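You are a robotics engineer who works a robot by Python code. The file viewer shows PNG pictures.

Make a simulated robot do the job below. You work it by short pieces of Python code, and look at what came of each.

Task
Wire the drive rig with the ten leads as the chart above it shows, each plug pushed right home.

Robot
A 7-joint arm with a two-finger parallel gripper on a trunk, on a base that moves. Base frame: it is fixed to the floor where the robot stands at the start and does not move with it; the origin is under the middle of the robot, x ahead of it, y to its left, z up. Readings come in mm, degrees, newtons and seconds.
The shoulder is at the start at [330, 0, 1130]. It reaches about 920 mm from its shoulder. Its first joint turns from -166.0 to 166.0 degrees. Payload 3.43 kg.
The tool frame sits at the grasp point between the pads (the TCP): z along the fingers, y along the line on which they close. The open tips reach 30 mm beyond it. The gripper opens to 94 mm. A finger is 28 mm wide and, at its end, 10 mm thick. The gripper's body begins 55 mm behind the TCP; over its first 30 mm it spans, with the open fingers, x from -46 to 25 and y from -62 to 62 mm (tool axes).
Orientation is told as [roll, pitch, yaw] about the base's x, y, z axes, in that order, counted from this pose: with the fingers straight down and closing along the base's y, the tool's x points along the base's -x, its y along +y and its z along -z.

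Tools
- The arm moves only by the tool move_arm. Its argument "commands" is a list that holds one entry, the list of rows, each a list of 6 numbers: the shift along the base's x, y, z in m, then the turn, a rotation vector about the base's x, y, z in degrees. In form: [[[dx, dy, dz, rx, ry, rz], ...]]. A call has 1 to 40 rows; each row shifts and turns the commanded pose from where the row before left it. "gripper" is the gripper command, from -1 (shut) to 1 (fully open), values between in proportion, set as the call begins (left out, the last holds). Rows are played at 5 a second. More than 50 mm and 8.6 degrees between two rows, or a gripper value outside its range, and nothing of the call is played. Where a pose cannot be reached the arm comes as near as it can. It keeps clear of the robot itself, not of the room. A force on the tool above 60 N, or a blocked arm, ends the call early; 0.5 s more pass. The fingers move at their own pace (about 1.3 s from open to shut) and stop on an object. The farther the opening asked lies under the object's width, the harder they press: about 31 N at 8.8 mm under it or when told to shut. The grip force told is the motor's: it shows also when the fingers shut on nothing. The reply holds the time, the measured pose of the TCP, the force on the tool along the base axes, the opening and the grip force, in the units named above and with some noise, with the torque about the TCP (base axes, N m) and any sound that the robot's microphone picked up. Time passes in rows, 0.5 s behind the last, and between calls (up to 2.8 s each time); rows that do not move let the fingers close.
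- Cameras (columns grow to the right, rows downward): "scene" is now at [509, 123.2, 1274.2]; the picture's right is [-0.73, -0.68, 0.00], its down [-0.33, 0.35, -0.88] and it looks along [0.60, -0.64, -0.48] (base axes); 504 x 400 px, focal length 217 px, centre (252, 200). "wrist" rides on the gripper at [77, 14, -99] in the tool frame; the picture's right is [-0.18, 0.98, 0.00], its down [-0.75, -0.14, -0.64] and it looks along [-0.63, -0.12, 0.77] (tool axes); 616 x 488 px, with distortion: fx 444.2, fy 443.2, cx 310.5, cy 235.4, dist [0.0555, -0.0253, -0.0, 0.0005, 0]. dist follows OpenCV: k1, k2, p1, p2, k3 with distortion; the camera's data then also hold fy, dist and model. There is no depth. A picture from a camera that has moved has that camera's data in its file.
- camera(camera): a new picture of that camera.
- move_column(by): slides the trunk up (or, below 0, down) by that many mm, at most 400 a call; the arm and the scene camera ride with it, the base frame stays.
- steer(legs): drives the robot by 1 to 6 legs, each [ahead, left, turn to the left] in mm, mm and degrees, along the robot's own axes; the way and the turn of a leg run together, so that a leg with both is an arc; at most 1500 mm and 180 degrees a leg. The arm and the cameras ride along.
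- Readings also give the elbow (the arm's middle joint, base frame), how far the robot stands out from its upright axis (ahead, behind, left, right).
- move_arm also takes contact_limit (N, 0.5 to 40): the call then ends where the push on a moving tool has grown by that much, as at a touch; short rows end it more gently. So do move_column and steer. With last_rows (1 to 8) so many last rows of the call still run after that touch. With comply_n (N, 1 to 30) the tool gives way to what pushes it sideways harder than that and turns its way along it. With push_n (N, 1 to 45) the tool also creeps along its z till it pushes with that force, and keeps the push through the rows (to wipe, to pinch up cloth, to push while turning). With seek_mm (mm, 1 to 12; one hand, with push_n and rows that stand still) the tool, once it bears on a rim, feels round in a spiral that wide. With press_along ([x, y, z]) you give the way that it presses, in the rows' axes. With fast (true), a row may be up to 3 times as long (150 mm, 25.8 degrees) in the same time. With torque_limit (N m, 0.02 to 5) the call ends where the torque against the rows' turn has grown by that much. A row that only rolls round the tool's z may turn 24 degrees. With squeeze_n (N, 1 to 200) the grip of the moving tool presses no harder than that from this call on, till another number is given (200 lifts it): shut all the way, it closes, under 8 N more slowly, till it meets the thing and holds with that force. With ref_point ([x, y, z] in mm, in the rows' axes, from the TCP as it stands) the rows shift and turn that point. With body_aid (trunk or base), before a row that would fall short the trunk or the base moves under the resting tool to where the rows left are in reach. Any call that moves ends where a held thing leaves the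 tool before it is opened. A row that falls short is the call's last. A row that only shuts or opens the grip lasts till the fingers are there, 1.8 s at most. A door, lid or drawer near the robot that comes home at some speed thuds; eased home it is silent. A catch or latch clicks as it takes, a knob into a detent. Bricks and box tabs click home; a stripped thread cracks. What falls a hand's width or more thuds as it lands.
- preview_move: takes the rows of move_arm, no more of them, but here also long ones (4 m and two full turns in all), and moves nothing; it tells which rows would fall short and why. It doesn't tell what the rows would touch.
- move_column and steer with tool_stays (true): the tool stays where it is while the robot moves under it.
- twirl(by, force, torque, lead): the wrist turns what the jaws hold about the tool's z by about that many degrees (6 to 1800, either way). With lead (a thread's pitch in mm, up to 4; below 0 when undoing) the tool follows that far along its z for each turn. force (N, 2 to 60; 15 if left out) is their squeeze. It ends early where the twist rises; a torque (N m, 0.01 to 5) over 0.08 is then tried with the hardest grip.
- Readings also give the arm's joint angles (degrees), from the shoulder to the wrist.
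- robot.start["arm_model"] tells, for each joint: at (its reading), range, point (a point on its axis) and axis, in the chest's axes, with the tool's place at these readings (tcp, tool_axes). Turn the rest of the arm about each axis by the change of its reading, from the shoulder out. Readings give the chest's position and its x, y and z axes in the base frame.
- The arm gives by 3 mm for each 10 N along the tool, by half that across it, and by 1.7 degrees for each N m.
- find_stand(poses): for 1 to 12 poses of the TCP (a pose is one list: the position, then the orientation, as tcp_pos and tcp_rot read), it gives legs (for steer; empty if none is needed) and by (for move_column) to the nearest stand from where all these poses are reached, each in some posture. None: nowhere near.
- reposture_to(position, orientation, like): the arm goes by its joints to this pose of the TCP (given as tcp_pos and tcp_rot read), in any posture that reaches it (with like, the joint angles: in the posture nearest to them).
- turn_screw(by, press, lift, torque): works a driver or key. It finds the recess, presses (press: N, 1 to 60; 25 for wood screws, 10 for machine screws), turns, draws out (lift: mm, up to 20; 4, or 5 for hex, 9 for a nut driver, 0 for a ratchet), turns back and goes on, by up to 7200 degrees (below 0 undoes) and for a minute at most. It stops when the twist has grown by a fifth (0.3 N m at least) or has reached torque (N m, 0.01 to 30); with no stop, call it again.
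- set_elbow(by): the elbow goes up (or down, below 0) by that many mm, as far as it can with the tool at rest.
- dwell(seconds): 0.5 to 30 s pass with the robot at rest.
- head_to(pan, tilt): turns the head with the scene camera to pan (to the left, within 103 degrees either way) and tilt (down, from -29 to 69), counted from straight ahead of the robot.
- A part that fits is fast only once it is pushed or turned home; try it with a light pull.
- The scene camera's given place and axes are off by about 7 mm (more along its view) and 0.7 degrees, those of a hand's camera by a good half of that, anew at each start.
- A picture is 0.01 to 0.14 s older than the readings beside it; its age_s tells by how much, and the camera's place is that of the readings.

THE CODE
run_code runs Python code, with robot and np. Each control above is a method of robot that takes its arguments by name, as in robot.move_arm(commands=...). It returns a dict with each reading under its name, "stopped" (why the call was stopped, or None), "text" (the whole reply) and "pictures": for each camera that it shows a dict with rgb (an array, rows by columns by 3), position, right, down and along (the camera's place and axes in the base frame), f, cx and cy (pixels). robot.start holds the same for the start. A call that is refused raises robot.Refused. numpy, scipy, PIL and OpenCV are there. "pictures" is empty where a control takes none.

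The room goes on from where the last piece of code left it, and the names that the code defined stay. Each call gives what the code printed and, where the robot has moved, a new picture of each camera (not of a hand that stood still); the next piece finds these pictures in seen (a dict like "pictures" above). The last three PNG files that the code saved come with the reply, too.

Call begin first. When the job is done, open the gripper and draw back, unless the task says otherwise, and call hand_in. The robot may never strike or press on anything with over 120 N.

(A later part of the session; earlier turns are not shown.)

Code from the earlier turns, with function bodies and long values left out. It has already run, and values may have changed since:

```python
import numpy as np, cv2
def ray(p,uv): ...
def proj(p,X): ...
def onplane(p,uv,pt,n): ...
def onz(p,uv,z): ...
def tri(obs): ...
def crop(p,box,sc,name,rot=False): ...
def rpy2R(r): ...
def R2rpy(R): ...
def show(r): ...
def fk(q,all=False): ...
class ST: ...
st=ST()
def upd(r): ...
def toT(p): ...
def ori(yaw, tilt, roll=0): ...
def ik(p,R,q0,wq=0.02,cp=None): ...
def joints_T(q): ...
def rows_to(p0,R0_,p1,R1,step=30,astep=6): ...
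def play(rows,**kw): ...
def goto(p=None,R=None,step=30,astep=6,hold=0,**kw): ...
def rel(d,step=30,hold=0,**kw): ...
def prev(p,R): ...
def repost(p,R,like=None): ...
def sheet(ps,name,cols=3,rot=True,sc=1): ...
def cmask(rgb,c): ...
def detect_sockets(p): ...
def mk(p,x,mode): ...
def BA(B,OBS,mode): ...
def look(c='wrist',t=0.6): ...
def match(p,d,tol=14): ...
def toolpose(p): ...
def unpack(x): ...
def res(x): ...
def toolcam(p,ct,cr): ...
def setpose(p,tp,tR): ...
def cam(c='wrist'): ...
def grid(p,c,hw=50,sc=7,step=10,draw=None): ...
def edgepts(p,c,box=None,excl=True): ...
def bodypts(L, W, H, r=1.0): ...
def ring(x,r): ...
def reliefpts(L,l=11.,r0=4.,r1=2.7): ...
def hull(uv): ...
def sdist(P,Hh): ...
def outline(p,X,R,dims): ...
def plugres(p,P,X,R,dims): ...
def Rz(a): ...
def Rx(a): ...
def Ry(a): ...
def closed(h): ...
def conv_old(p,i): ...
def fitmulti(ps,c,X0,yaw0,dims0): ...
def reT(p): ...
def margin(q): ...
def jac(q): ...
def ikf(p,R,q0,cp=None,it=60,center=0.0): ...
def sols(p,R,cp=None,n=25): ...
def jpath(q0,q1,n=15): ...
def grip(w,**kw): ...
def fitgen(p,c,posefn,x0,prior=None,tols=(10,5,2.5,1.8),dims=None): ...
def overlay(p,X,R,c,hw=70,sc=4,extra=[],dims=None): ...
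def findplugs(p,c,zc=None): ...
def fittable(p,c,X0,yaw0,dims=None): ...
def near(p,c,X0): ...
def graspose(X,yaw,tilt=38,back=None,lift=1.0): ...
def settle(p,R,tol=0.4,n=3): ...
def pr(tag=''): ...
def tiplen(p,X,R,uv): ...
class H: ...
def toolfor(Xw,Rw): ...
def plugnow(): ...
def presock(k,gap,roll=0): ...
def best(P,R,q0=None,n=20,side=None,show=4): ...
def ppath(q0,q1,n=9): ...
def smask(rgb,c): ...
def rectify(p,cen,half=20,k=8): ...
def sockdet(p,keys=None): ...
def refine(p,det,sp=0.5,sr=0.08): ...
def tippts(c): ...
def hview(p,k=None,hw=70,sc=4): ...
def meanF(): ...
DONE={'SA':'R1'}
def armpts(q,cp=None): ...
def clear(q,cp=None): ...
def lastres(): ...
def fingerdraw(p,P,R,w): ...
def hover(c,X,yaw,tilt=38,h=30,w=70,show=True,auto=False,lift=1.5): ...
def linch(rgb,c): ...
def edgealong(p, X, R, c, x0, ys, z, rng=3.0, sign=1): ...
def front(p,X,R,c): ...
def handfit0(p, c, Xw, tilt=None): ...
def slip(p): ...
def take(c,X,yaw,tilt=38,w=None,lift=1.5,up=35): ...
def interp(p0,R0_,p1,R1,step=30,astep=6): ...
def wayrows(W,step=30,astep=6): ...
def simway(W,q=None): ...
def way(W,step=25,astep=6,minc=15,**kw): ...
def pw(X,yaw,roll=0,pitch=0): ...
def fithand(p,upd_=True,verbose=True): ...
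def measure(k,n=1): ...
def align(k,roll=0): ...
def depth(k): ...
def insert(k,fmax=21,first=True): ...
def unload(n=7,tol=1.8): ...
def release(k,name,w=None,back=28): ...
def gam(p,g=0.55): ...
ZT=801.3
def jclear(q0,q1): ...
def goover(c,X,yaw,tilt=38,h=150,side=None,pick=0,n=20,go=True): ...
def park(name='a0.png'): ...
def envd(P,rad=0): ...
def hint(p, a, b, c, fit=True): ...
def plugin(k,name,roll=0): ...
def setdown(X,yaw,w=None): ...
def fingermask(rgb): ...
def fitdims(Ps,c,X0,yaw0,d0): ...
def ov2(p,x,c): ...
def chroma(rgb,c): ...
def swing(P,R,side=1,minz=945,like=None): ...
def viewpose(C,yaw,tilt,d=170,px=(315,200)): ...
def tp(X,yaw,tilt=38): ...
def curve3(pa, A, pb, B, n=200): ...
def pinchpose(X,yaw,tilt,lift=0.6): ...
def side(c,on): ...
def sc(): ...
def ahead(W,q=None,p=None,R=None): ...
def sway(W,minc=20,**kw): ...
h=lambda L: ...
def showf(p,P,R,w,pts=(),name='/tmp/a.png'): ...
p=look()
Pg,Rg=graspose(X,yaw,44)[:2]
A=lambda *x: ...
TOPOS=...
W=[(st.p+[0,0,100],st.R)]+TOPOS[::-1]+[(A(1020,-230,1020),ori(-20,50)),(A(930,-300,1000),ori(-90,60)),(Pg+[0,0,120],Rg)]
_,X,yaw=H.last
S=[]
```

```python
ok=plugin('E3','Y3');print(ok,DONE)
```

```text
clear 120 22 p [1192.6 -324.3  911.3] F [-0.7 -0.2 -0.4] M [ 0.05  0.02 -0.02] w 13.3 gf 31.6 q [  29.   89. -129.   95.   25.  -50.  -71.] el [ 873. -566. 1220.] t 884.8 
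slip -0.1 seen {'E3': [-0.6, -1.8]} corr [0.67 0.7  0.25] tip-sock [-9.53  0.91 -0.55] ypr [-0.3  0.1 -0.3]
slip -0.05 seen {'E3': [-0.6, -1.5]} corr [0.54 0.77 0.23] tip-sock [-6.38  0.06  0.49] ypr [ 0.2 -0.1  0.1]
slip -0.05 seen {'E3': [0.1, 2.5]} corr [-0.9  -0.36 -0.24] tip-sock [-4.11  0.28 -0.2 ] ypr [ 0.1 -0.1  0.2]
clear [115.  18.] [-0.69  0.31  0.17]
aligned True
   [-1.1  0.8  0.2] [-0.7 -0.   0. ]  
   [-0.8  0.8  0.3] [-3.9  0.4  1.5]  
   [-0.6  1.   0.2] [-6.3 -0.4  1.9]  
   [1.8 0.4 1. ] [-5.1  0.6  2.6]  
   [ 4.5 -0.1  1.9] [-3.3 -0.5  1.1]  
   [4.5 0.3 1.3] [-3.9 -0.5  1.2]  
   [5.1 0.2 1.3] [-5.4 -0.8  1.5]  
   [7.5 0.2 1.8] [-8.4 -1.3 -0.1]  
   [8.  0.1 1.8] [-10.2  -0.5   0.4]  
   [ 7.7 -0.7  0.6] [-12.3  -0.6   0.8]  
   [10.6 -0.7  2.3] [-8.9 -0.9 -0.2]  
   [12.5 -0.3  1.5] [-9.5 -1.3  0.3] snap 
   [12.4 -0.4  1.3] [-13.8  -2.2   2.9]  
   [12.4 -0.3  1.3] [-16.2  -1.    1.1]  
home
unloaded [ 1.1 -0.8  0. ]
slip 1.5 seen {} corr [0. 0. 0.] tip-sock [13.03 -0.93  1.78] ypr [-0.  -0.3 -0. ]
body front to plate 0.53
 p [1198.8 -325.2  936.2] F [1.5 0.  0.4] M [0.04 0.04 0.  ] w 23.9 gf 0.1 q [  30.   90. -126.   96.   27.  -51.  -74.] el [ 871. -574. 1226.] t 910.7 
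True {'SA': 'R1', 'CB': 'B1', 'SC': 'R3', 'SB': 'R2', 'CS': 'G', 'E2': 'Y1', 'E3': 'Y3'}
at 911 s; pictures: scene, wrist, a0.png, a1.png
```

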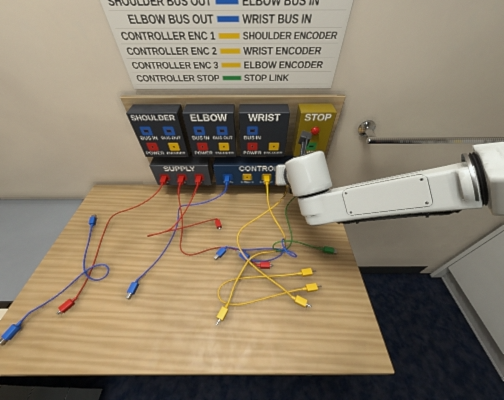

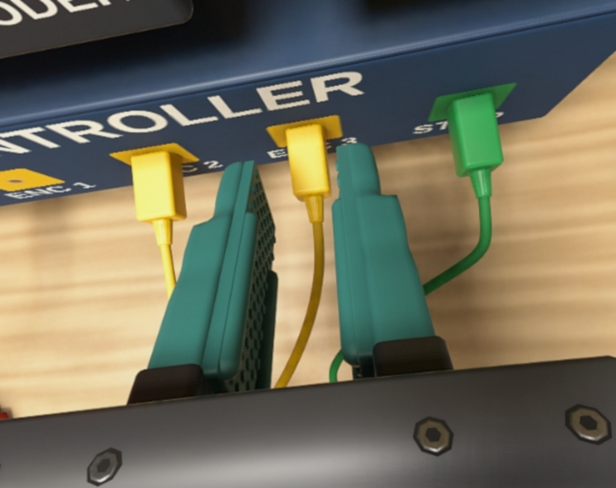

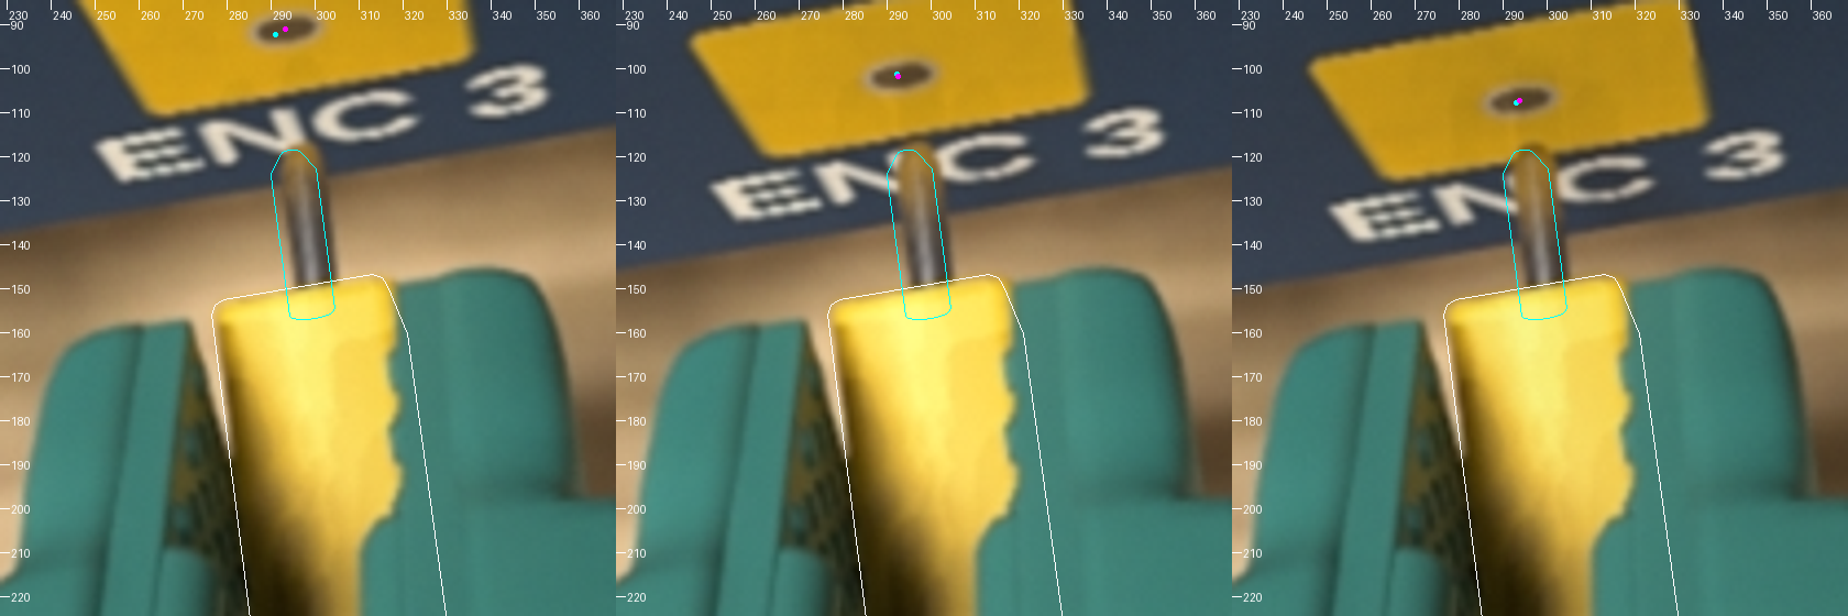

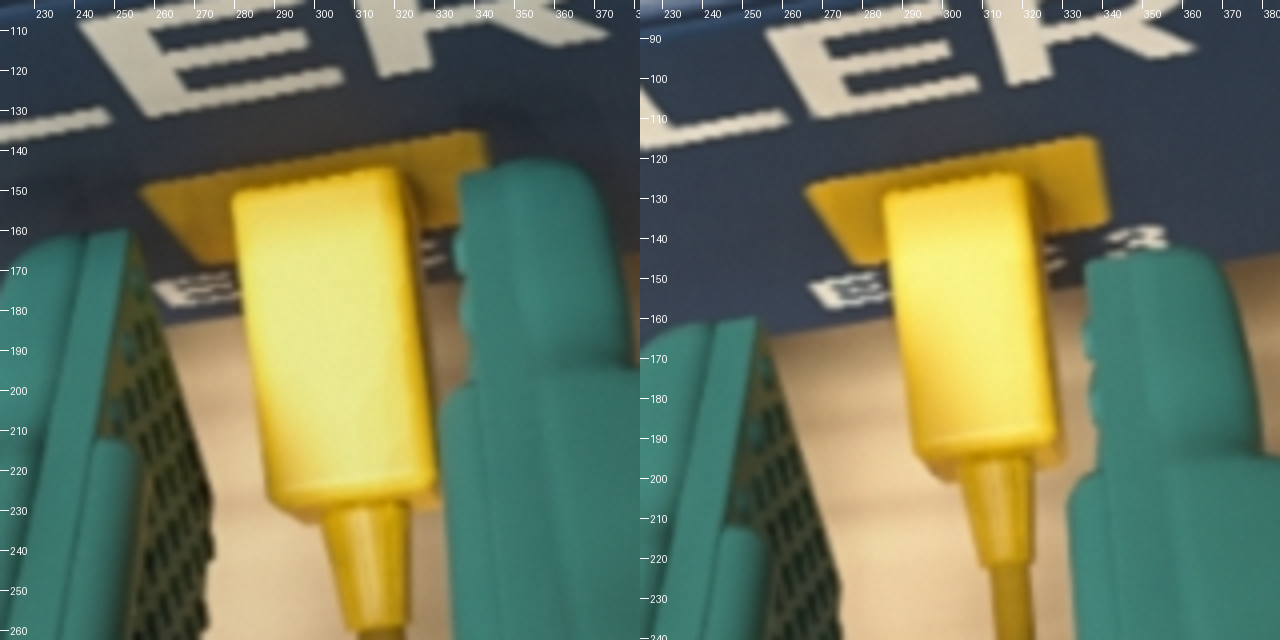

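```python
print(st.cp)
side('y',False)
X=A(857,-141,807.8);yaw=153
Pg,Rg=graspose(X,yaw,38)[:2]
W=[(st.p+[-45,0,70],st.R),(A(1080,-280,1030),ori(10,38))]+TOPOS+[(Pg+[0,0,110],Rg)]
ok=sway(W,astep=6,gripper=1)
p=look()
```

```text
[ 534.89 -417.8  1246.7 ]
clear 178 84 p [1153.7 -325.6 1008.8] F [-0.2 -0.4  0.7] M [-0.    0.01 -0.02] w 94.0 gf 0.0 q [  35.   99. -122.  111.   31.  -58.  -73.] el [ 858. -599. 1282.] t 912.1 
clear 248 166 p [1079.8 -279.3 1027.4] F [-0.5 -0.5 -0.4] M [ 0.02 -0.    0.05] w 94.0 gf 0.0 q [  37.   98. -122.  126.   18.  -64.  -70.] el [ 849. -613. 1284.] t 913.5 
clear 207 190 p [1058.4 -168.3 1030. ] F [ 0.2 -0.7  0.5] M [ 0.04 -0.   -0.02] w 94.0 gf 0.0 q [  31.   90. -123.  120.   -5.  -56.  -72.] el [ 868. -581. 1228.] t 915.0 
clear 139 185 p [1031.8 -202.5 1029.7] F [0.1 0.9 0. ] M [0.   0.02 0.04] w 94.0 gf 0.1 q [  54.   63. -110.  109.  -56.   -8.  -66.] el [ 754. -656. 1057.] t 916.7 
clear 145 188 p [ 990.8 -228.2 1030.2] F [-0.7  0.3  0.2] M [ 0.01  0.01 -0.02] w 94.0 gf 0.0 q [ 58.  56. -98. 100. -47.  40. -81.] el [ 729. -653. 1019.] t 918.9 
clear 126 155 p [ 929.8 -279.3 1010. ] F [0.7 0.2 0.3] M [-0.02  0.   -0.04] w 94.0 gf 0.0 q [  46.   77. -101.   90.  -47.   78.  -95.] el [ 811. -649. 1146.] t 921.1 
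clear 134 136 p [ 886.3 -158.7  939.5] F [0.7 0.1 0.2] M [-0.01  0.02  0.02] w 94.0 gf 0.1 q [  23.   73. -104.   79.  -52.   82. -104.] el [ 874. -518. 1116.] t 922.8
at 923 s; pictures: scene, wrist
```

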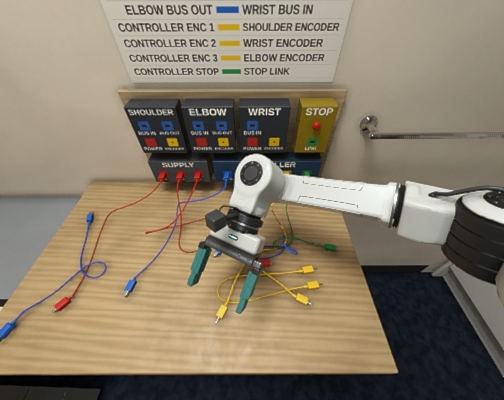

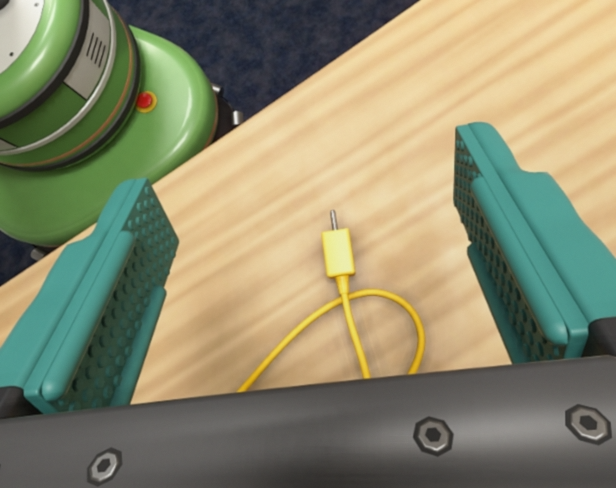

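```python
X,yaw=hint(p,(340,276),(336,231),'y')
r_=hover('y',X,yaw,38,h=35,w=50,show=False)
_,X,yaw=H.last
r_=take('y',X,yaw,38);print(H.X.round(1))
```

```text
hint [ 858.8 -141.   807.8] 150.7 25.8
fit [ 857.9 -141.5  807.8] 153.4 0.36 184
plug [ 858.6 -141.8  807.8] 153.5 0.38 250
plug [ 858.4 -141.7  807.8] 153.6 0.43 214
down p [ 888.9 -156.4  829.4] F [-0.7 -0.5  0.1] M [-0.01 -0.   -0.01] w 25.0 gf 0.1 q [  19.   65. -108.   66.  -55.   80. -115.] el [ 858. -491. 1066.] t 929.9 
shut p [ 889.  -157.6  831.8] F [-0.1 -0.6  1. ] M [ 0.03  0.02 -0.03] w 15.0 gf 31.2 q [  19.   65. -108.   66.  -55.   80. -115.] el [ 858. -490. 1064.] t 932.1 
in hand [ 2.07 -0.35 42.57] edge 78
slip 0.0 [ 2.1 -0.4 42.6]
at 934 s; pictures: scene, wrist, a0.png
```

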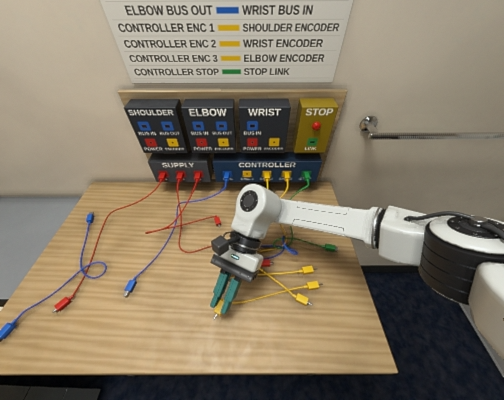

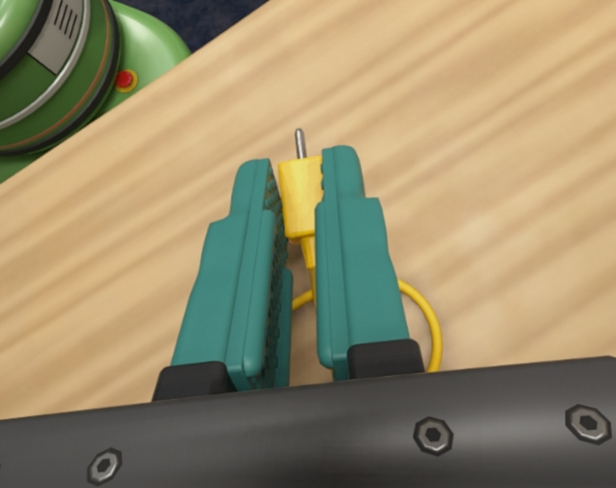

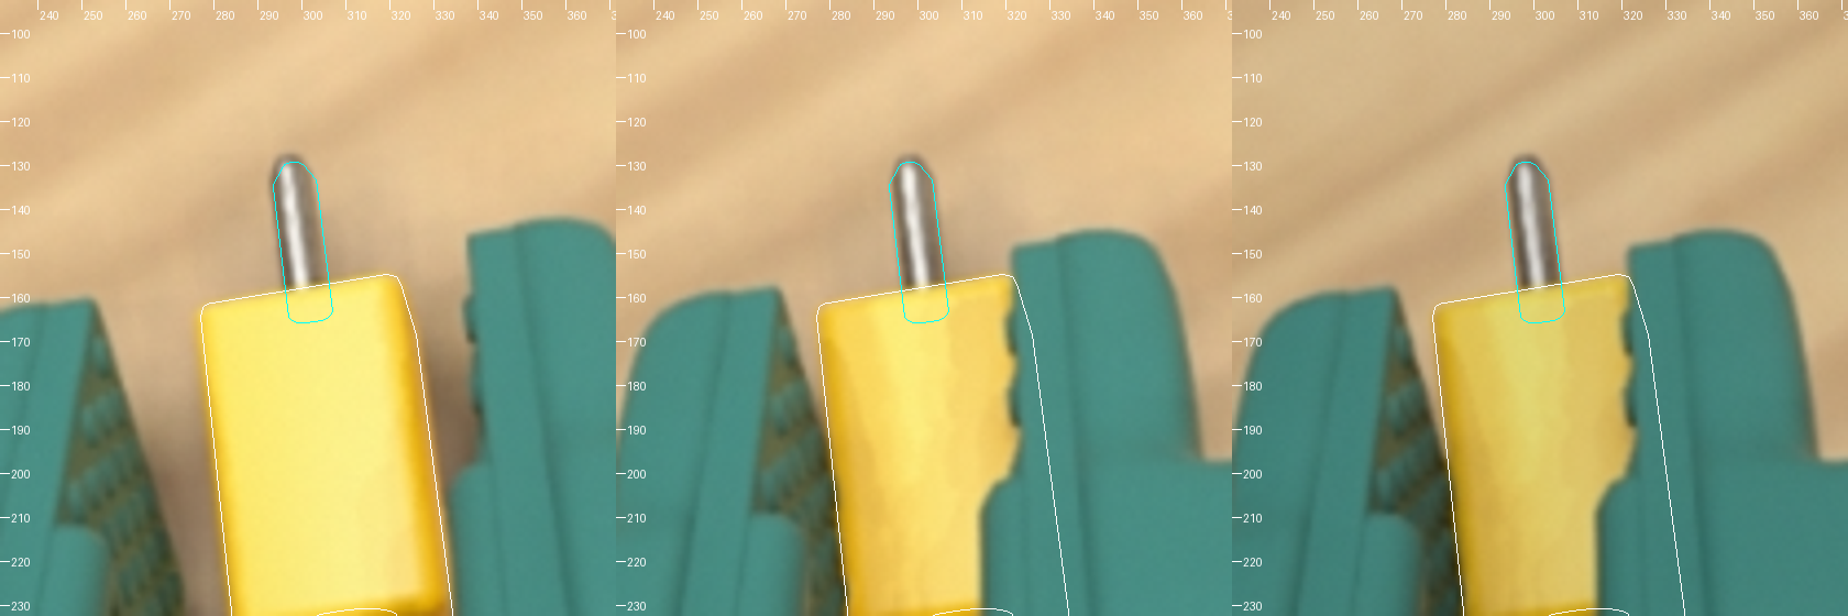

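```python
S=[]
for a in [([885,-155,900],135),([955,-160,975],105),([1030,-170,1010],85,0,-28),([1080,-190,1015],55,0,-28),([1130,-235,1012],30,0,-10),([1195,-278,1005],0)]:
    if not sway([pw(*a)],step=20,astep=5): break
    S.append(cam('scene')['rgb'][130:350,170:370])
sheet(S,'/tmp/a.png',cols=3,rot=False,sc=2.6)
```

```text
clear 136 122 p [ 910.  -180.9  925.6] F [ 0.  -0.1 -1. ] M [-0.02  0.02 -0.01] w 15.0 gf 31.1 q [  32.   71. -105.   84.  -53.   71.  -96.] el [ 847. -570. 1107.] t 935.0 
clear 133 177 p [ 965.9 -192.5 1000.6] F [-0.5  0.7 -0.5] M [ 0.03 -0.03 -0.05] w 15.0 gf 30.9 q [  42.   76. -101.   95.  -55.   52.  -70.] el [ 828. -628. 1143.] t 936.6 
clear 138 149 p [1025.6 -212.1 1013.9] F [-0.1  0.3 -0.4] M [-0.04 -0.01 -0.01] w 15.0 gf 30.6 q [ 51.  54. -93.  92. -49.  43. -82.] el [ 754. -626. 1015.] t 938.5 
clear 149 162 p [1056.3 -224.1 1021.3] F [ 0.3  0.6 -0.4] M [0.03 0.   0.01] w 15.0 gf 31.2 q [  54.   68. -109.  105.  -61.   -3.  -54.] el [ 764. -670. 1083.] t 940.2 
clear 222 139 p [1095.1 -256.7 1028.2] F [-0.7 -0.2  0.5] M [ 0.02 -0.    0.  ] w 15.0 gf 30.6 q [  36.  106. -132.  117.  -12.  -40.  -54.] el [ 846. -607. 1314.] t 942.0 
clear 189 97 p [1161.8 -276.9 1029.5] F [-0.5 -0.7 -0.8] M [-0.02 -0.03  0.02] w 15.0 gf 30.8 q [  28.  104. -123.  111.   30.  -61.  -66.] el [ 872. -558. 1297.] t 943.9
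at 944 s; pictures: scene, wrist, a.png
```

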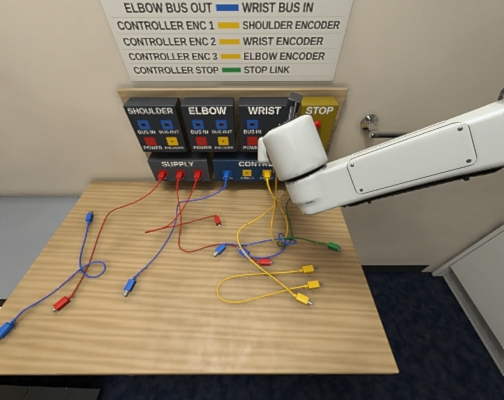

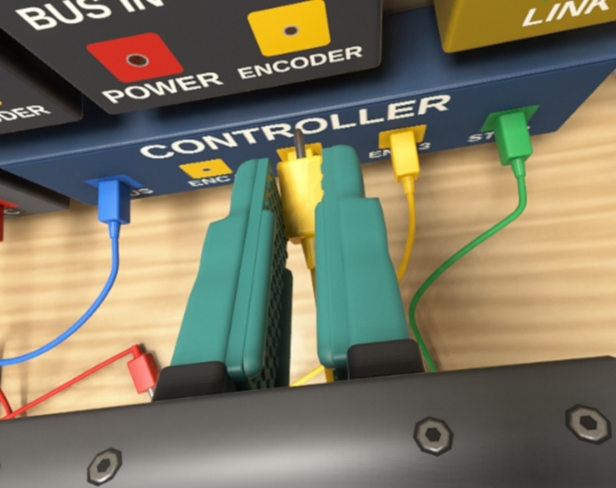

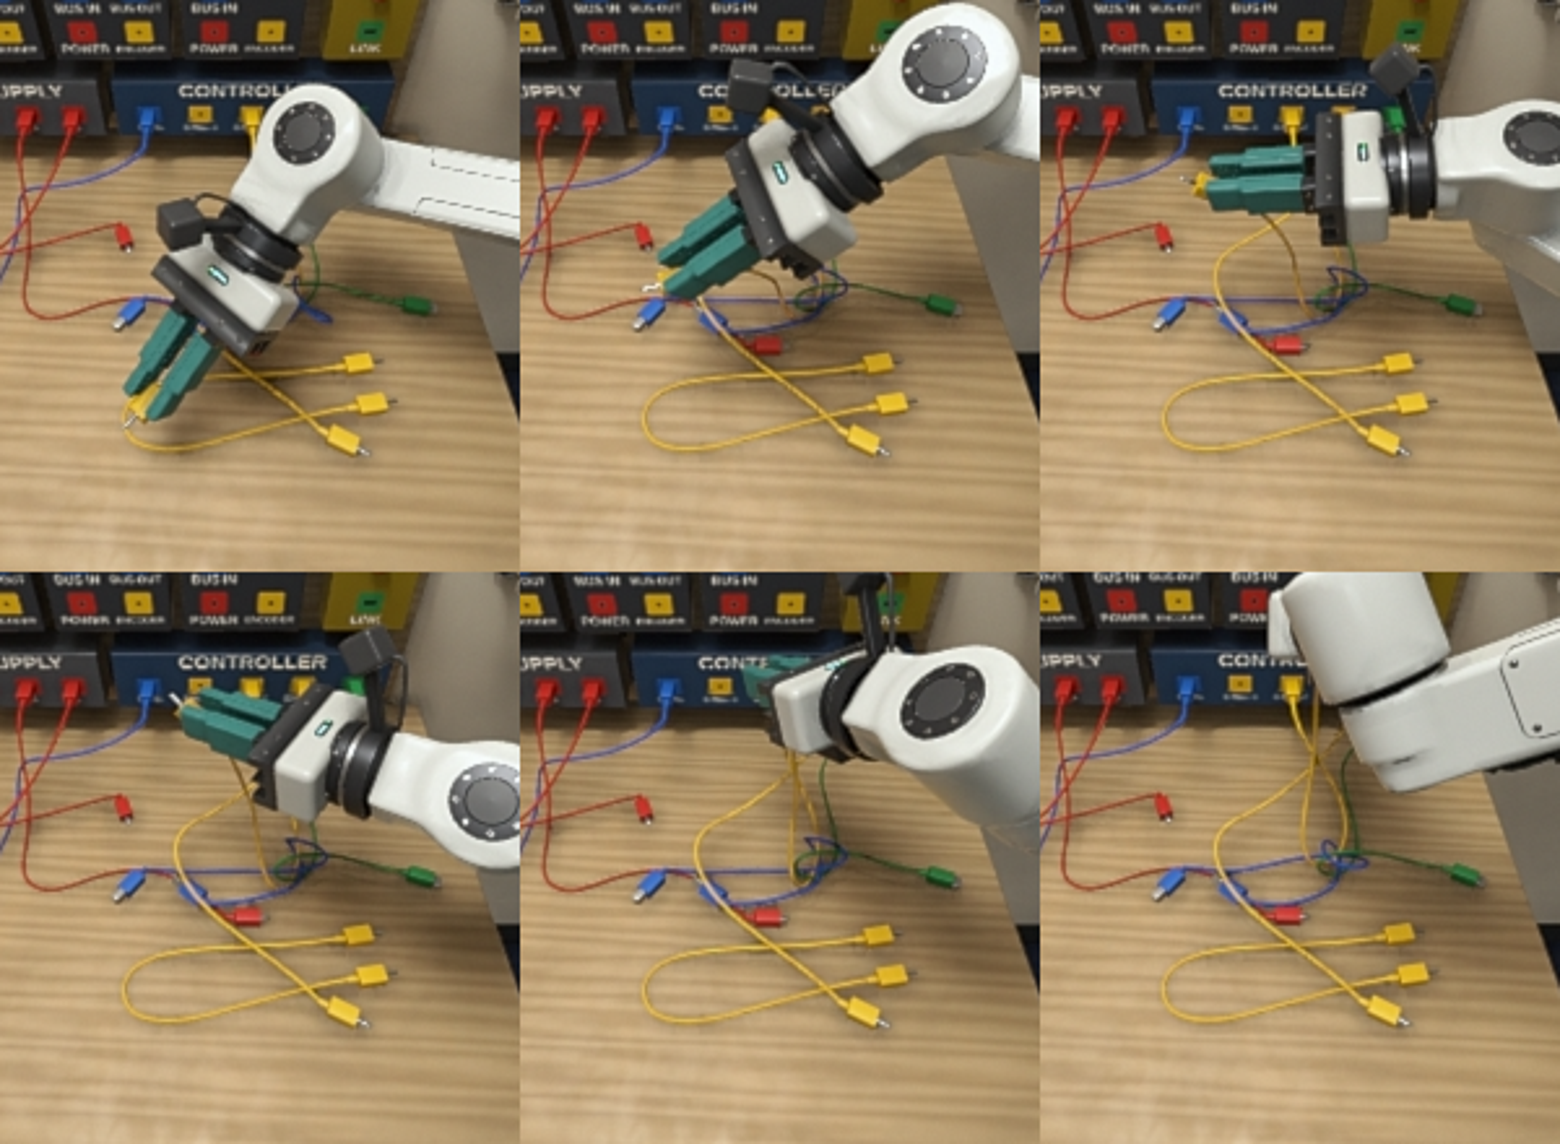

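```python
ok=plugin('WE','Y1');print(ok,DONE)
```

```text
clear 161 69 p [1190.6 -278.3 1028.5] F [-0.7  0.5 -0.4] M [-0.02 -0.02  0.  ] w 15.0 gf 31.3 q [  27.  103. -123.  105.   31.  -57.  -69.] el [ 878. -552. 1292.] t 944.9 
slip 0.15 seen {'WP': [-0.3, -0.5], 'WE': [-0.2, -0.5]} corr [-0.06  0.2   0.57] tip-sock [-11.12  -0.07   0.66] ypr [ 0.1 -0.1 -0. ]
slip 0.2 seen {'WP': [0.8, -3.2], 'WE': [-0.2, -2.8]} corr [1.09 0.43 0.71] tip-sock [-5.54  0.51 -0.15] ypr [ 0.1  0.4 -0. ]
slip 0.2 seen {'WP': [0.6, -0.1], 'WE': [0.5, 0.0]} corr [ 0.09 -0.43 -0.17] tip-sock [-3.65 -0.38  0.16] ypr [-0.5 -0.2 -0. ]
clear [153.  63.] [-0.04 -0.07 -0.33]
aligned True
   [-1.8 -0.   0.2] [-0.1 -0.1 -0.4]  
   [ 0.2 -1.   0.4] [ 0.1  0.4 -0.2]  
   [ 0.3 -1.6 -0.2] [-0.7 -0.3  0. ]  
   [ 3.  -1.   0.5] [-2.6 -0.7  1.1]  
   [ 3.6 -1.8  0.5] [-4.3 -0.5  1.1]  
   [ 5.9 -0.9  0.6] [-3.  -0.1  0.7]  
   [ 6.4 -0.9  0.3] [-4.7 -0.8  1.3]  
   [ 6.8 -0.7  1. ] [-7.1 -0.9  0.3]  
   [ 7.4 -0.8  1. ] [-8.3 -1.7  1.6]  
   [ 7.4 -0.2 -0.4] [-10.5  -2.    0.3]  
   [10.2 -0.9 -0.4] [-10.   -0.5  -0.1]  
   [11.6 -0.5  0.4] [-9.1 -0.1 -0.2] snap 
   [12.9 -0.3 -1.1] [-12.4  -0.6  -0. ]  
   [12.9 -0.3 -1.1] [-16.8  -1.3   0.1]  
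home
unloaded [-1.1  0.7  0.4]
slip 2.5 seen {'WP': [0.1, -0.2]} corr [ 0.06 -0.01  0.02] tip-sock [13.35  0.08  0.11] ypr [-0.3 -0.1  0. ]
body front to plate 0.85
 p [1195.7 -278.9 1051.6] F [-0.7 -0.1 -0.2] M [-0.03 -0.    0.03] w 26.8 gf 0.1 q [  27.  104. -121.  105.   34.  -58.  -71.] el [ 872. -551. 1303.] t 970.2 
True {'SA': 'R1', 'CB': 'B1', 'SC': 'R3', 'SB': 'R2', 'CS': 'G', 'E2': 'Y1', 'E3': 'Y3', 'WE': 'Y1'}
at 970 s; pictures: scene, wrist, a0.png, a1.png
```

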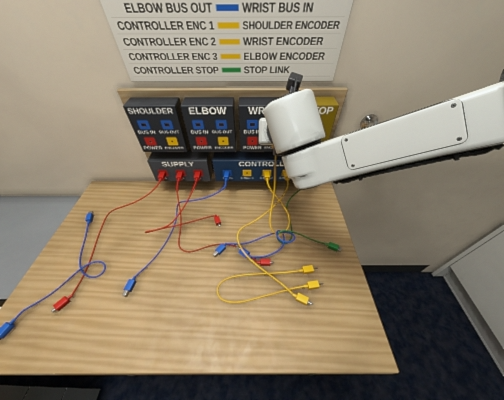

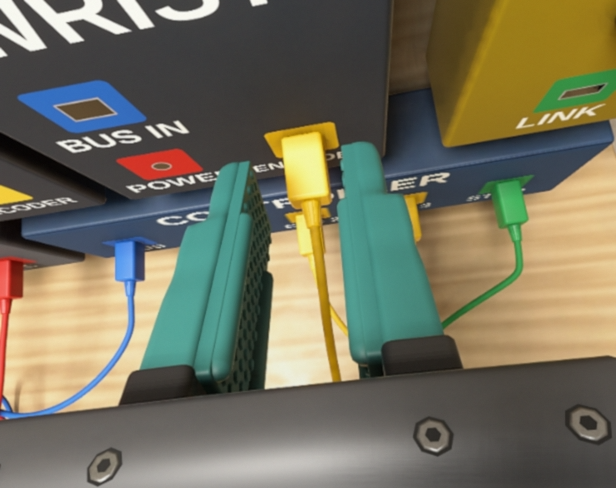

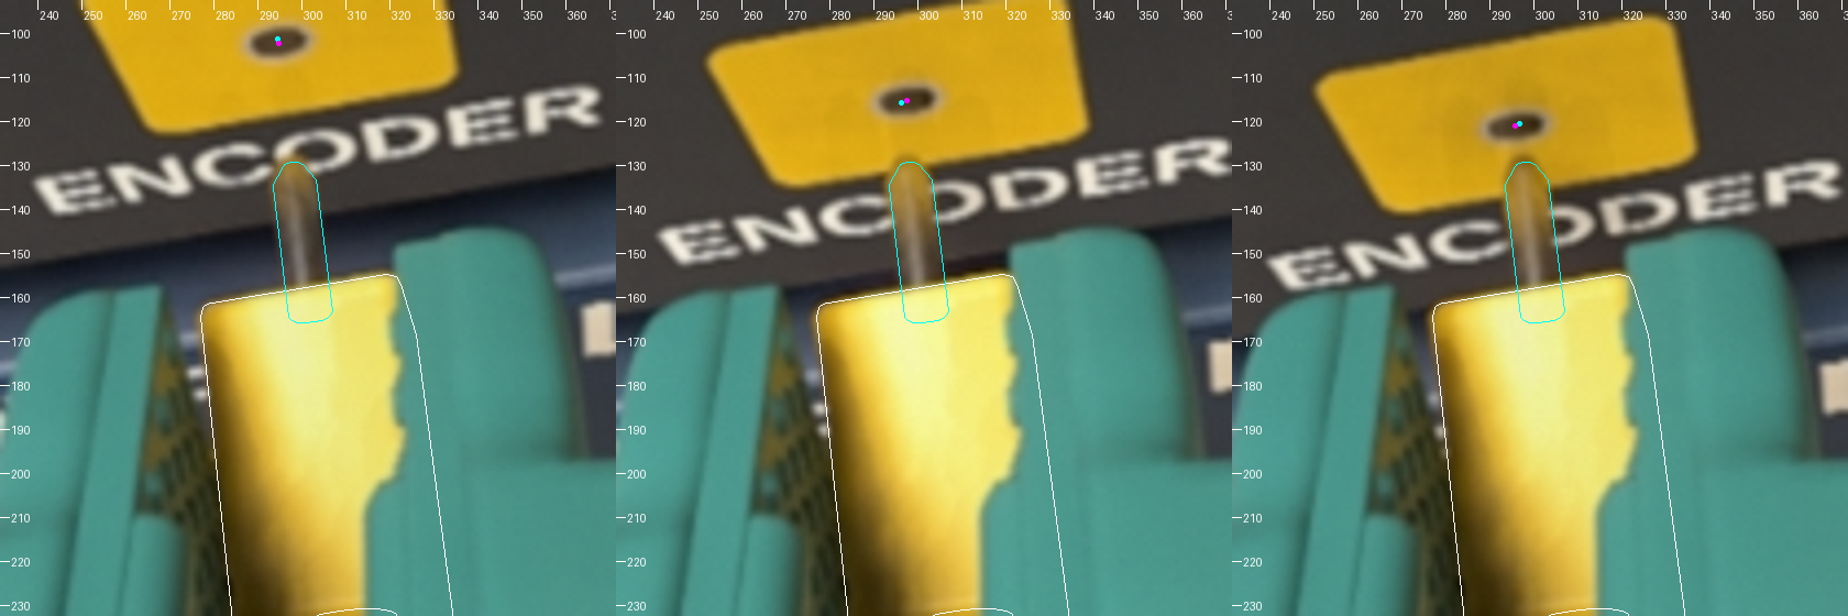

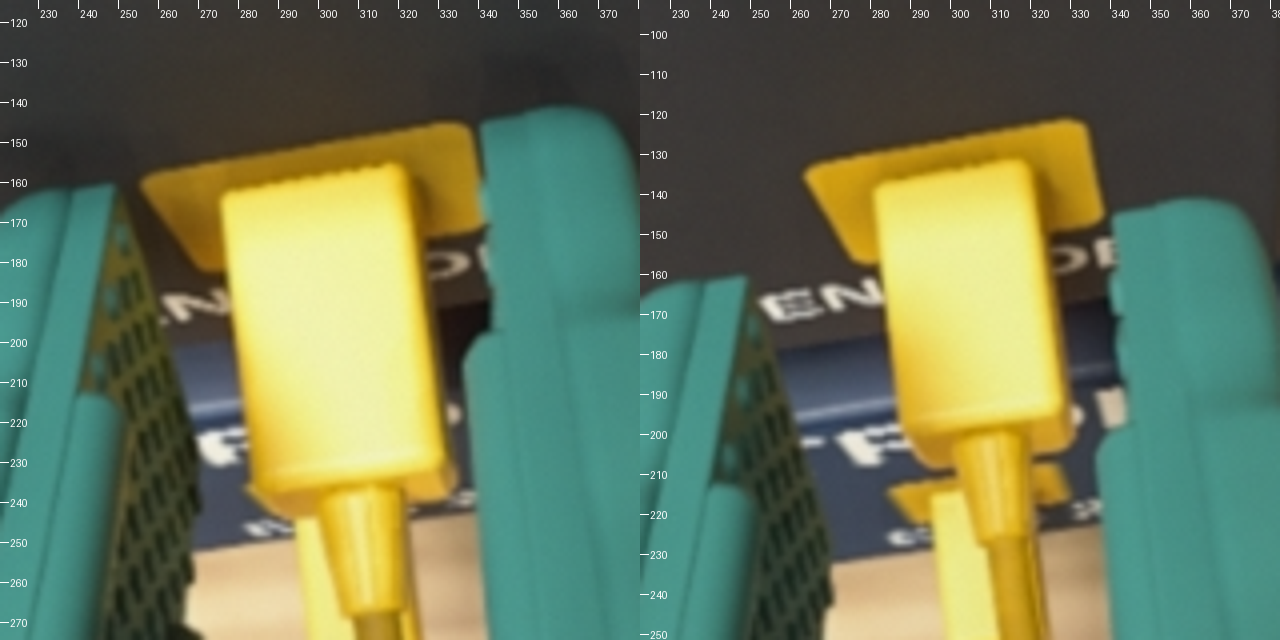

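```python
s=look('scene')
Xs=onz(s,[(297,296),(308,302)],ZT+8);print(Xs.round())
X=A(Xs[1][0],Xs[1][1],807.8);yaw=-127
Pg,Rg=graspose(X,yaw,38)[:2]
W=[(st.p+[-50,0,50],st.R),(A(1040,-290,1060),ori(-30,50)),(A(950,-310,1010),ori(-90,55)),(Pg+[0,0,120],ori(yaw,48))]
ok=sway(W,astep=6,gripper=1)
p=look()
```

```text
[[ 903. -325.  809.]
 [ 890. -349.  809.]]
clear 231 133 p [1145.9 -279.3 1100.2] F [ 0.  -0.4 -0.4] M [0.04 0.01 0.  ] w 94.0 gf 0.0 q [  32.  109. -115.  117.   38.  -64.  -70.] el [ 856. -573. 1337.] t 972.1 
clear 266 188 p [1041.  -288.9 1059.2] F [0.1 0.1 0.5] M [ 0.06 -0.03 -0.01] w 94.0 gf 0.1 q [  27.  107. -110.  127.   62.  -91.  -46.] el [ 872. -542. 1328.] t 973.7 
clear 245 198 p [ 949.9 -310.6 1010.7] F [-0.8  0.  -0.1] M [-0.01 -0.    0.03] w 94.0 gf 0.1 q [  19.  106. -111.  120.   99.  -99.    7.] el [ 886. -498. 1324.] t 976.3 
clear 191 158 p [ 909.3 -320.2  951.2] F [-0.  -0.4  0.3] M [ 0.03 -0.01  0.01] w 94.0 gf 0.2 q [  18.   98. -115.  109.  114.  -99.   33.] el [ 896. -495. 1271.] t 978.1
at 979 s; pictures: scene, wrist
```

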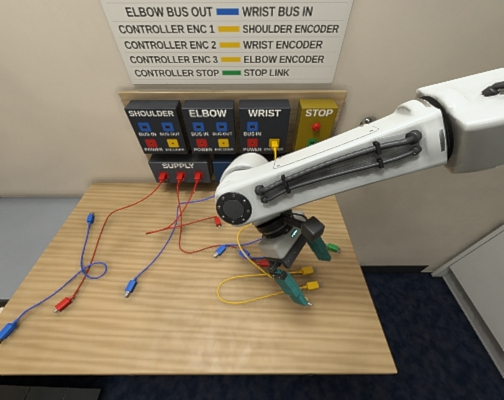

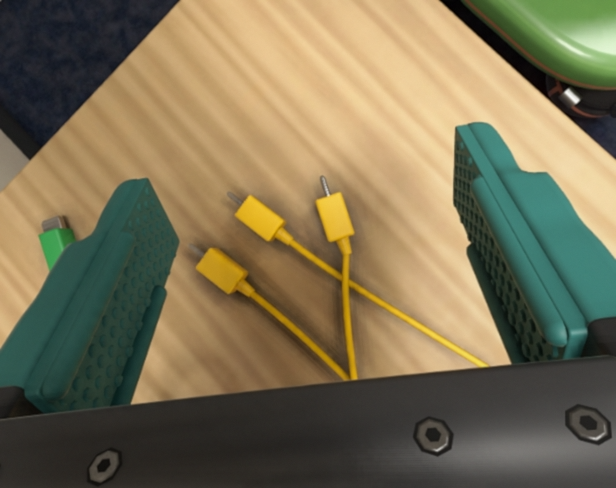

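```python
X,yaw=hint(p,(340,238),(330,195),'y')
r_=hover('y',X,yaw,40,h=35,w=44,show=False)
_,X,yaw=H.last
r_=take('y',X,yaw,40);print(H.X.round(1))
```

```text
hint [ 889.3 -344.   807.8] -121.7 26.0
fit [ 890.7 -344.7  807.8] -116.5 0.58 190
plug [ 890.3 -344.6  807.8] -116.7 0.45 259
plug [ 890.9 -344.5  807.8] -116.6 0.43 228
down p [ 904.7 -313.8  832. ] F [-0.8 -0.8 -0.9] M [-0.05 -0.01  0.01] w 24.7 gf 0.1 q [   8.   82. -125.   95.  101. -100.   26.] el [ 901. -434. 1178.] t 985.4 
shut p [ 906.  -312.6  832.6] F [ 1.  -0.9  1. ] M [-0.    0.01  0.  ] w 14.8 gf 30.9 q [   8.   82. -125.   95.  101. -101.   26.] el [ 901. -434. 1178.] t 987.3 
in hand [ 3.32 -0.35 41.78] edge 92
slip 0.0 [ 3.3 -0.4 41.8]
at 989 s; pictures: scene, wrist, a0.png
```

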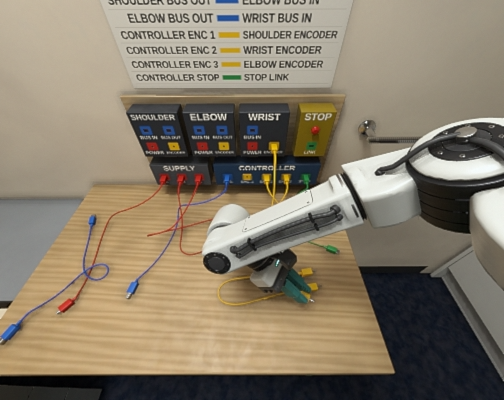

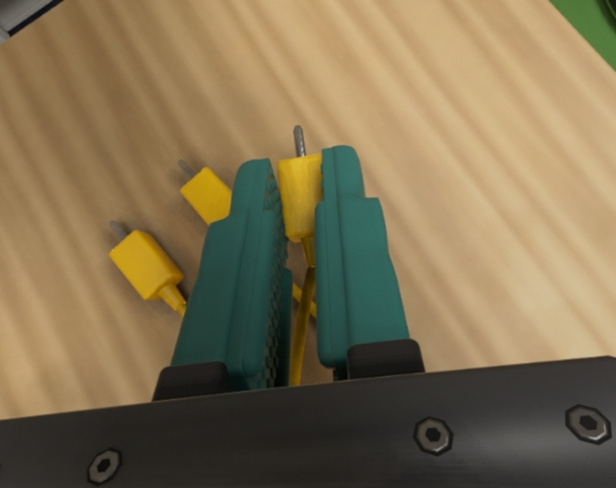

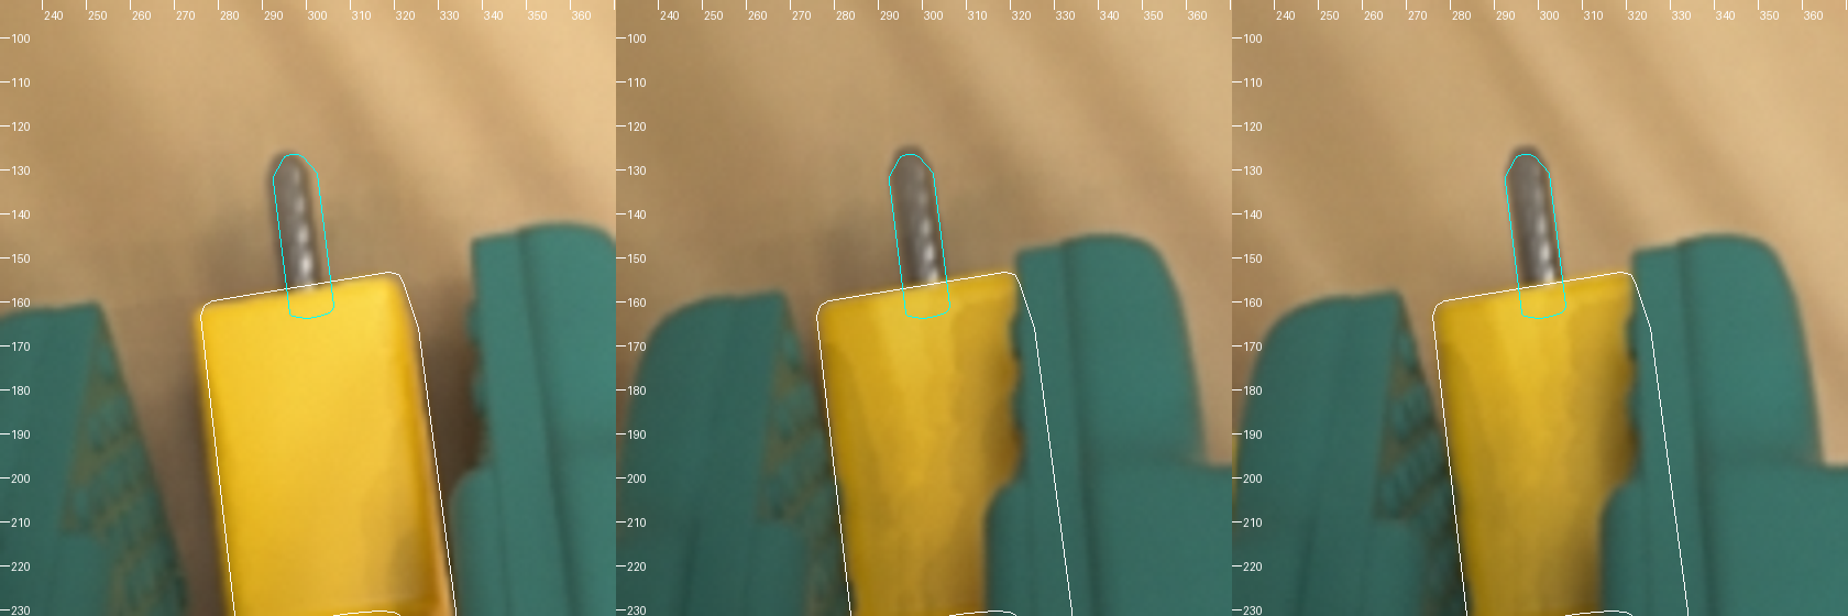

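```python
def carry(L,box=(130,350,150,370),cols=4):
    S=[]
    for a in L:
        ok=sway([pw(*a)],step=20,astep=5)
        S.append(cam('scene')['rgb'][box[0]:box[1],box[2]:box[3]])
        if not ok: break
    sheet(S,'/tmp/a.png',cols=min(cols,len(S)),rot=False,sc=2.1)
    return ok
carry([([900,-320,950],-110),([960,-230,1050],-70),([1060,-160,1050],-30),([1190,-138,1005],0)])
```

```text
clear 217 173 p [ 913.2 -286.8  975.1] F [ 0.4 -0.1  0.6] M [-0.01  0.02 -0.01] w 14.8 gf 30.7 q [   6.  103. -120.  106.  116. -104.   23.] el [ 897. -416. 1302.] t 990.8 
clear 300 252 p [ 947.5 -198.4 1073.4] F [ 1.3  0.4 -0.4] M [ 0.03  0.01 -0.02] w 14.8 gf 31.5 q [  -4.  113. -117.  111.  102. -108.   -3.] el [ 875. -353. 1371.] t 993.0 
clear 294 208 p [1030.8 -141.4 1075.7] F [ 0.  -0.4 -0.9] M [ 0.01 -0.05  0.03] w 14.8 gf 31.4 q [  -2.  112. -119.  112.   69.  -96.  -36.] el [ 883. -371. 1354.] t 995.7 
clear 189 96 p [1155.5 -139.5 1027.5] F [ 0.5  0.3 -0.3] M [0.01 0.01 0.  ] w 14.8 gf 30.9 q [   8.  104. -124.  100.   43.  -64.  -64.] el [ 898. -436. 1298.] t 997.5
at 998 s; pictures: scene, wrist, a.png
```

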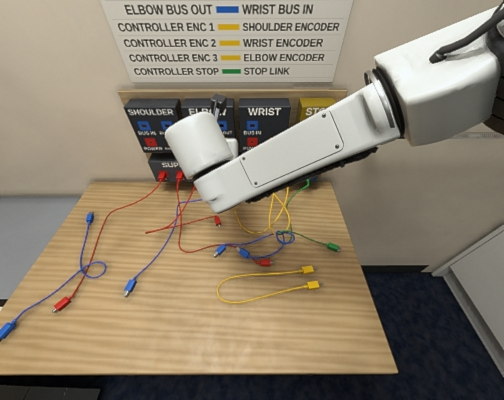

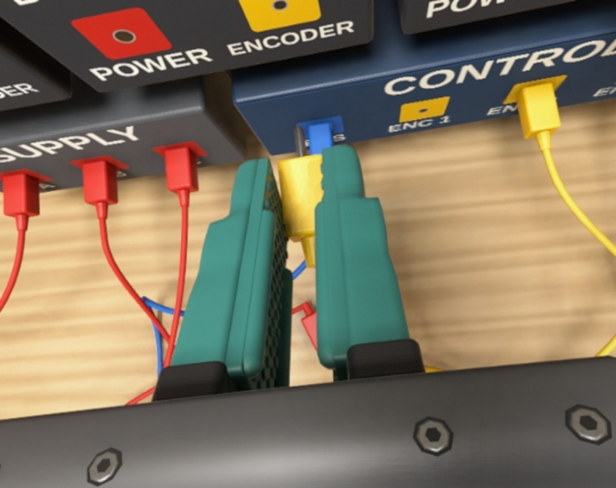

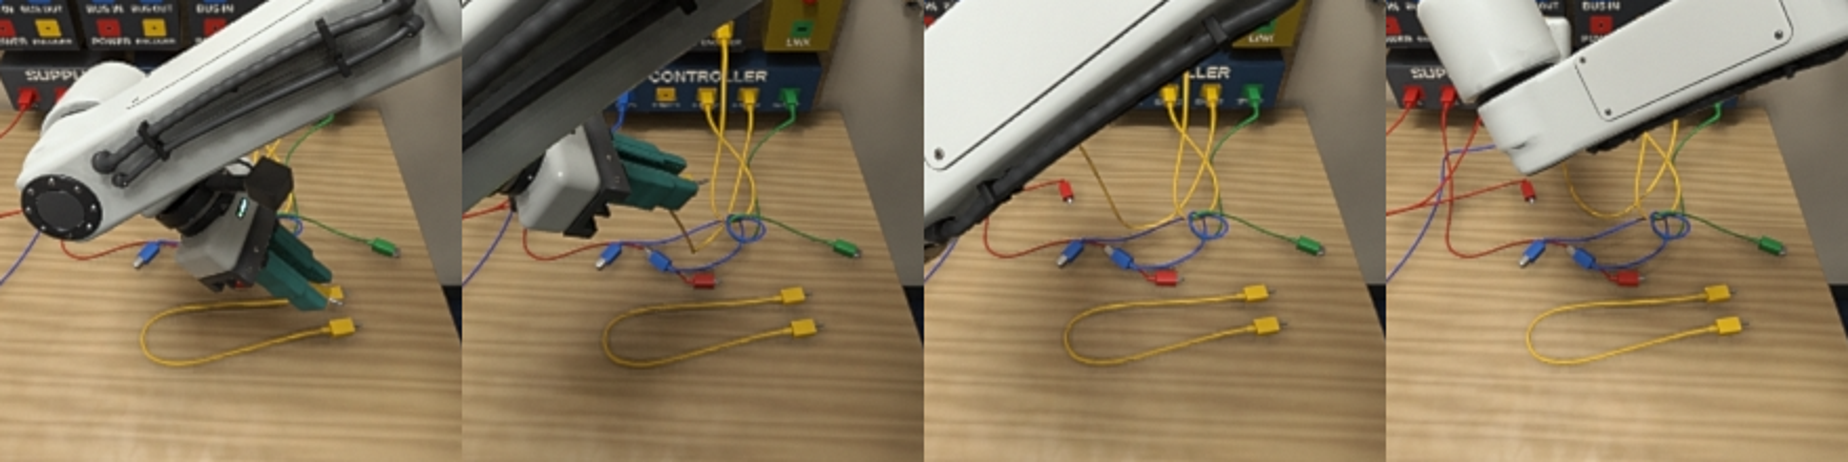

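```python
ok=plugin('EE','Y3');print(ok,DONE)
```

```text
clear 155 64 p [1192.4 -138.9 1026.3] F [ 0.2  0.7 -0.6] M [ 0.01  0.   -0.03] w 14.8 gf 31.4 q [   7.  102. -124.   92.   44.  -60.  -69.] el [ 898. -425. 1291.] t 999.4 
slip 0.1 seen {'EP': [-0.2, -0.0], 'EE': [-0.2, 0.2], 'WP': [-0.2, -0.4]} corr [-0.08  0.1   0.23] tip-sock [-10.1   -0.79  -0.54] ypr [ 0.1 -0.1 -0.3]
slip 0.15 seen {'EP': [0.9, -0.4], 'EE': [0.7, -0.2], 'WP': [0.4, -0.4]} corr [ 0.23 -0.6  -0.11] tip-sock [-6.67 -0.3   0.66] ypr [-0.4 -0.2  0.2]
slip 0.15 seen {'EP': [-1.1, 0.8], 'EE': [-0.8, 1.0], 'WP': [-0.3, 0.8], 'EO': [-0.8, 0.5]} corr [-0.39  0.66  0.01] tip-sock [-2.97 -0.32  0.4 ] ypr [ 0.1  0.3 -0.1]
clear [148.  59.] [ 0.06 -0.2  -0.6 ]
aligned True
   [-2.5 -0.4 -0.2] [ 0.2  0.  -0.5]  
   [-0.6  0.4  1. ] [-1.  -0.1  0.6]  
   [1.6 1.  1.3] [-1.4 -0.   1.9]  
   [1.9 0.5 1.5] [-2.8 -1.6  0.8]  
   [3.4 0.7 1.9] [-4.2 -1.2  1.9]  
   [6.  1.4 1.1] [-3.  -0.2  0.6]  
   [6.5 1.  0.7] [-4.4 -0.6  2.1]  
   [6.  1.4 1.7] [-6.1 -1.3  1. ]  
   [6.3 1.2 1.1] [-8.8 -1.7  2.7]  
   [8.8 1.4 1.4] [-10.8  -1.5   1.4]  
   [10.2 -0.8  1.2] [-10.6  -0.5   0.6]  
   [11.3  0.7  0.7] [-9.3  0.7  1. ] snap 
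   [12.1  1.1  1.9] [-9.   0.8 -1. ]  
   [12.4  1.   1.9] [-14.1  -2.    1.6]  
   [12.3  0.9  1.8] [-16.7  -1.7   0.3]  
home
unloaded [-0.9  0.4  0.2]
slip 2.25 seen {'EP': [-0.9, 2.9], 'WP': [1.6, 2.3], 'EO': [0.2, 1.9]} corr [-0.93 -0.6  -0.03] tip-sock [12.73  0.09  1.64] ypr [ 0.1  0.2 -0.1]
body front to plate 0.23
 p [1198.2 -138.4 1051.8] F [ 0.5 -0.3 -0.2] M [ 0.03 -0.01  0.  ] w 27.3 gf 0.1 q [   7.  104. -123.   91.   47.  -60.  -71.] el [ 902. -425. 1308.] t 1025.4 
True {'SA': 'R1', 'CB': 'B1', 'SC': 'R3', 'SB': 'R2', 'CS': 'G', 'E2': 'Y1', 'E3': 'Y3', 'WE': 'Y1', 'EE': 'Y3'}
at 1025 s; pictures: scene, wrist, a0.png, a1.png
```

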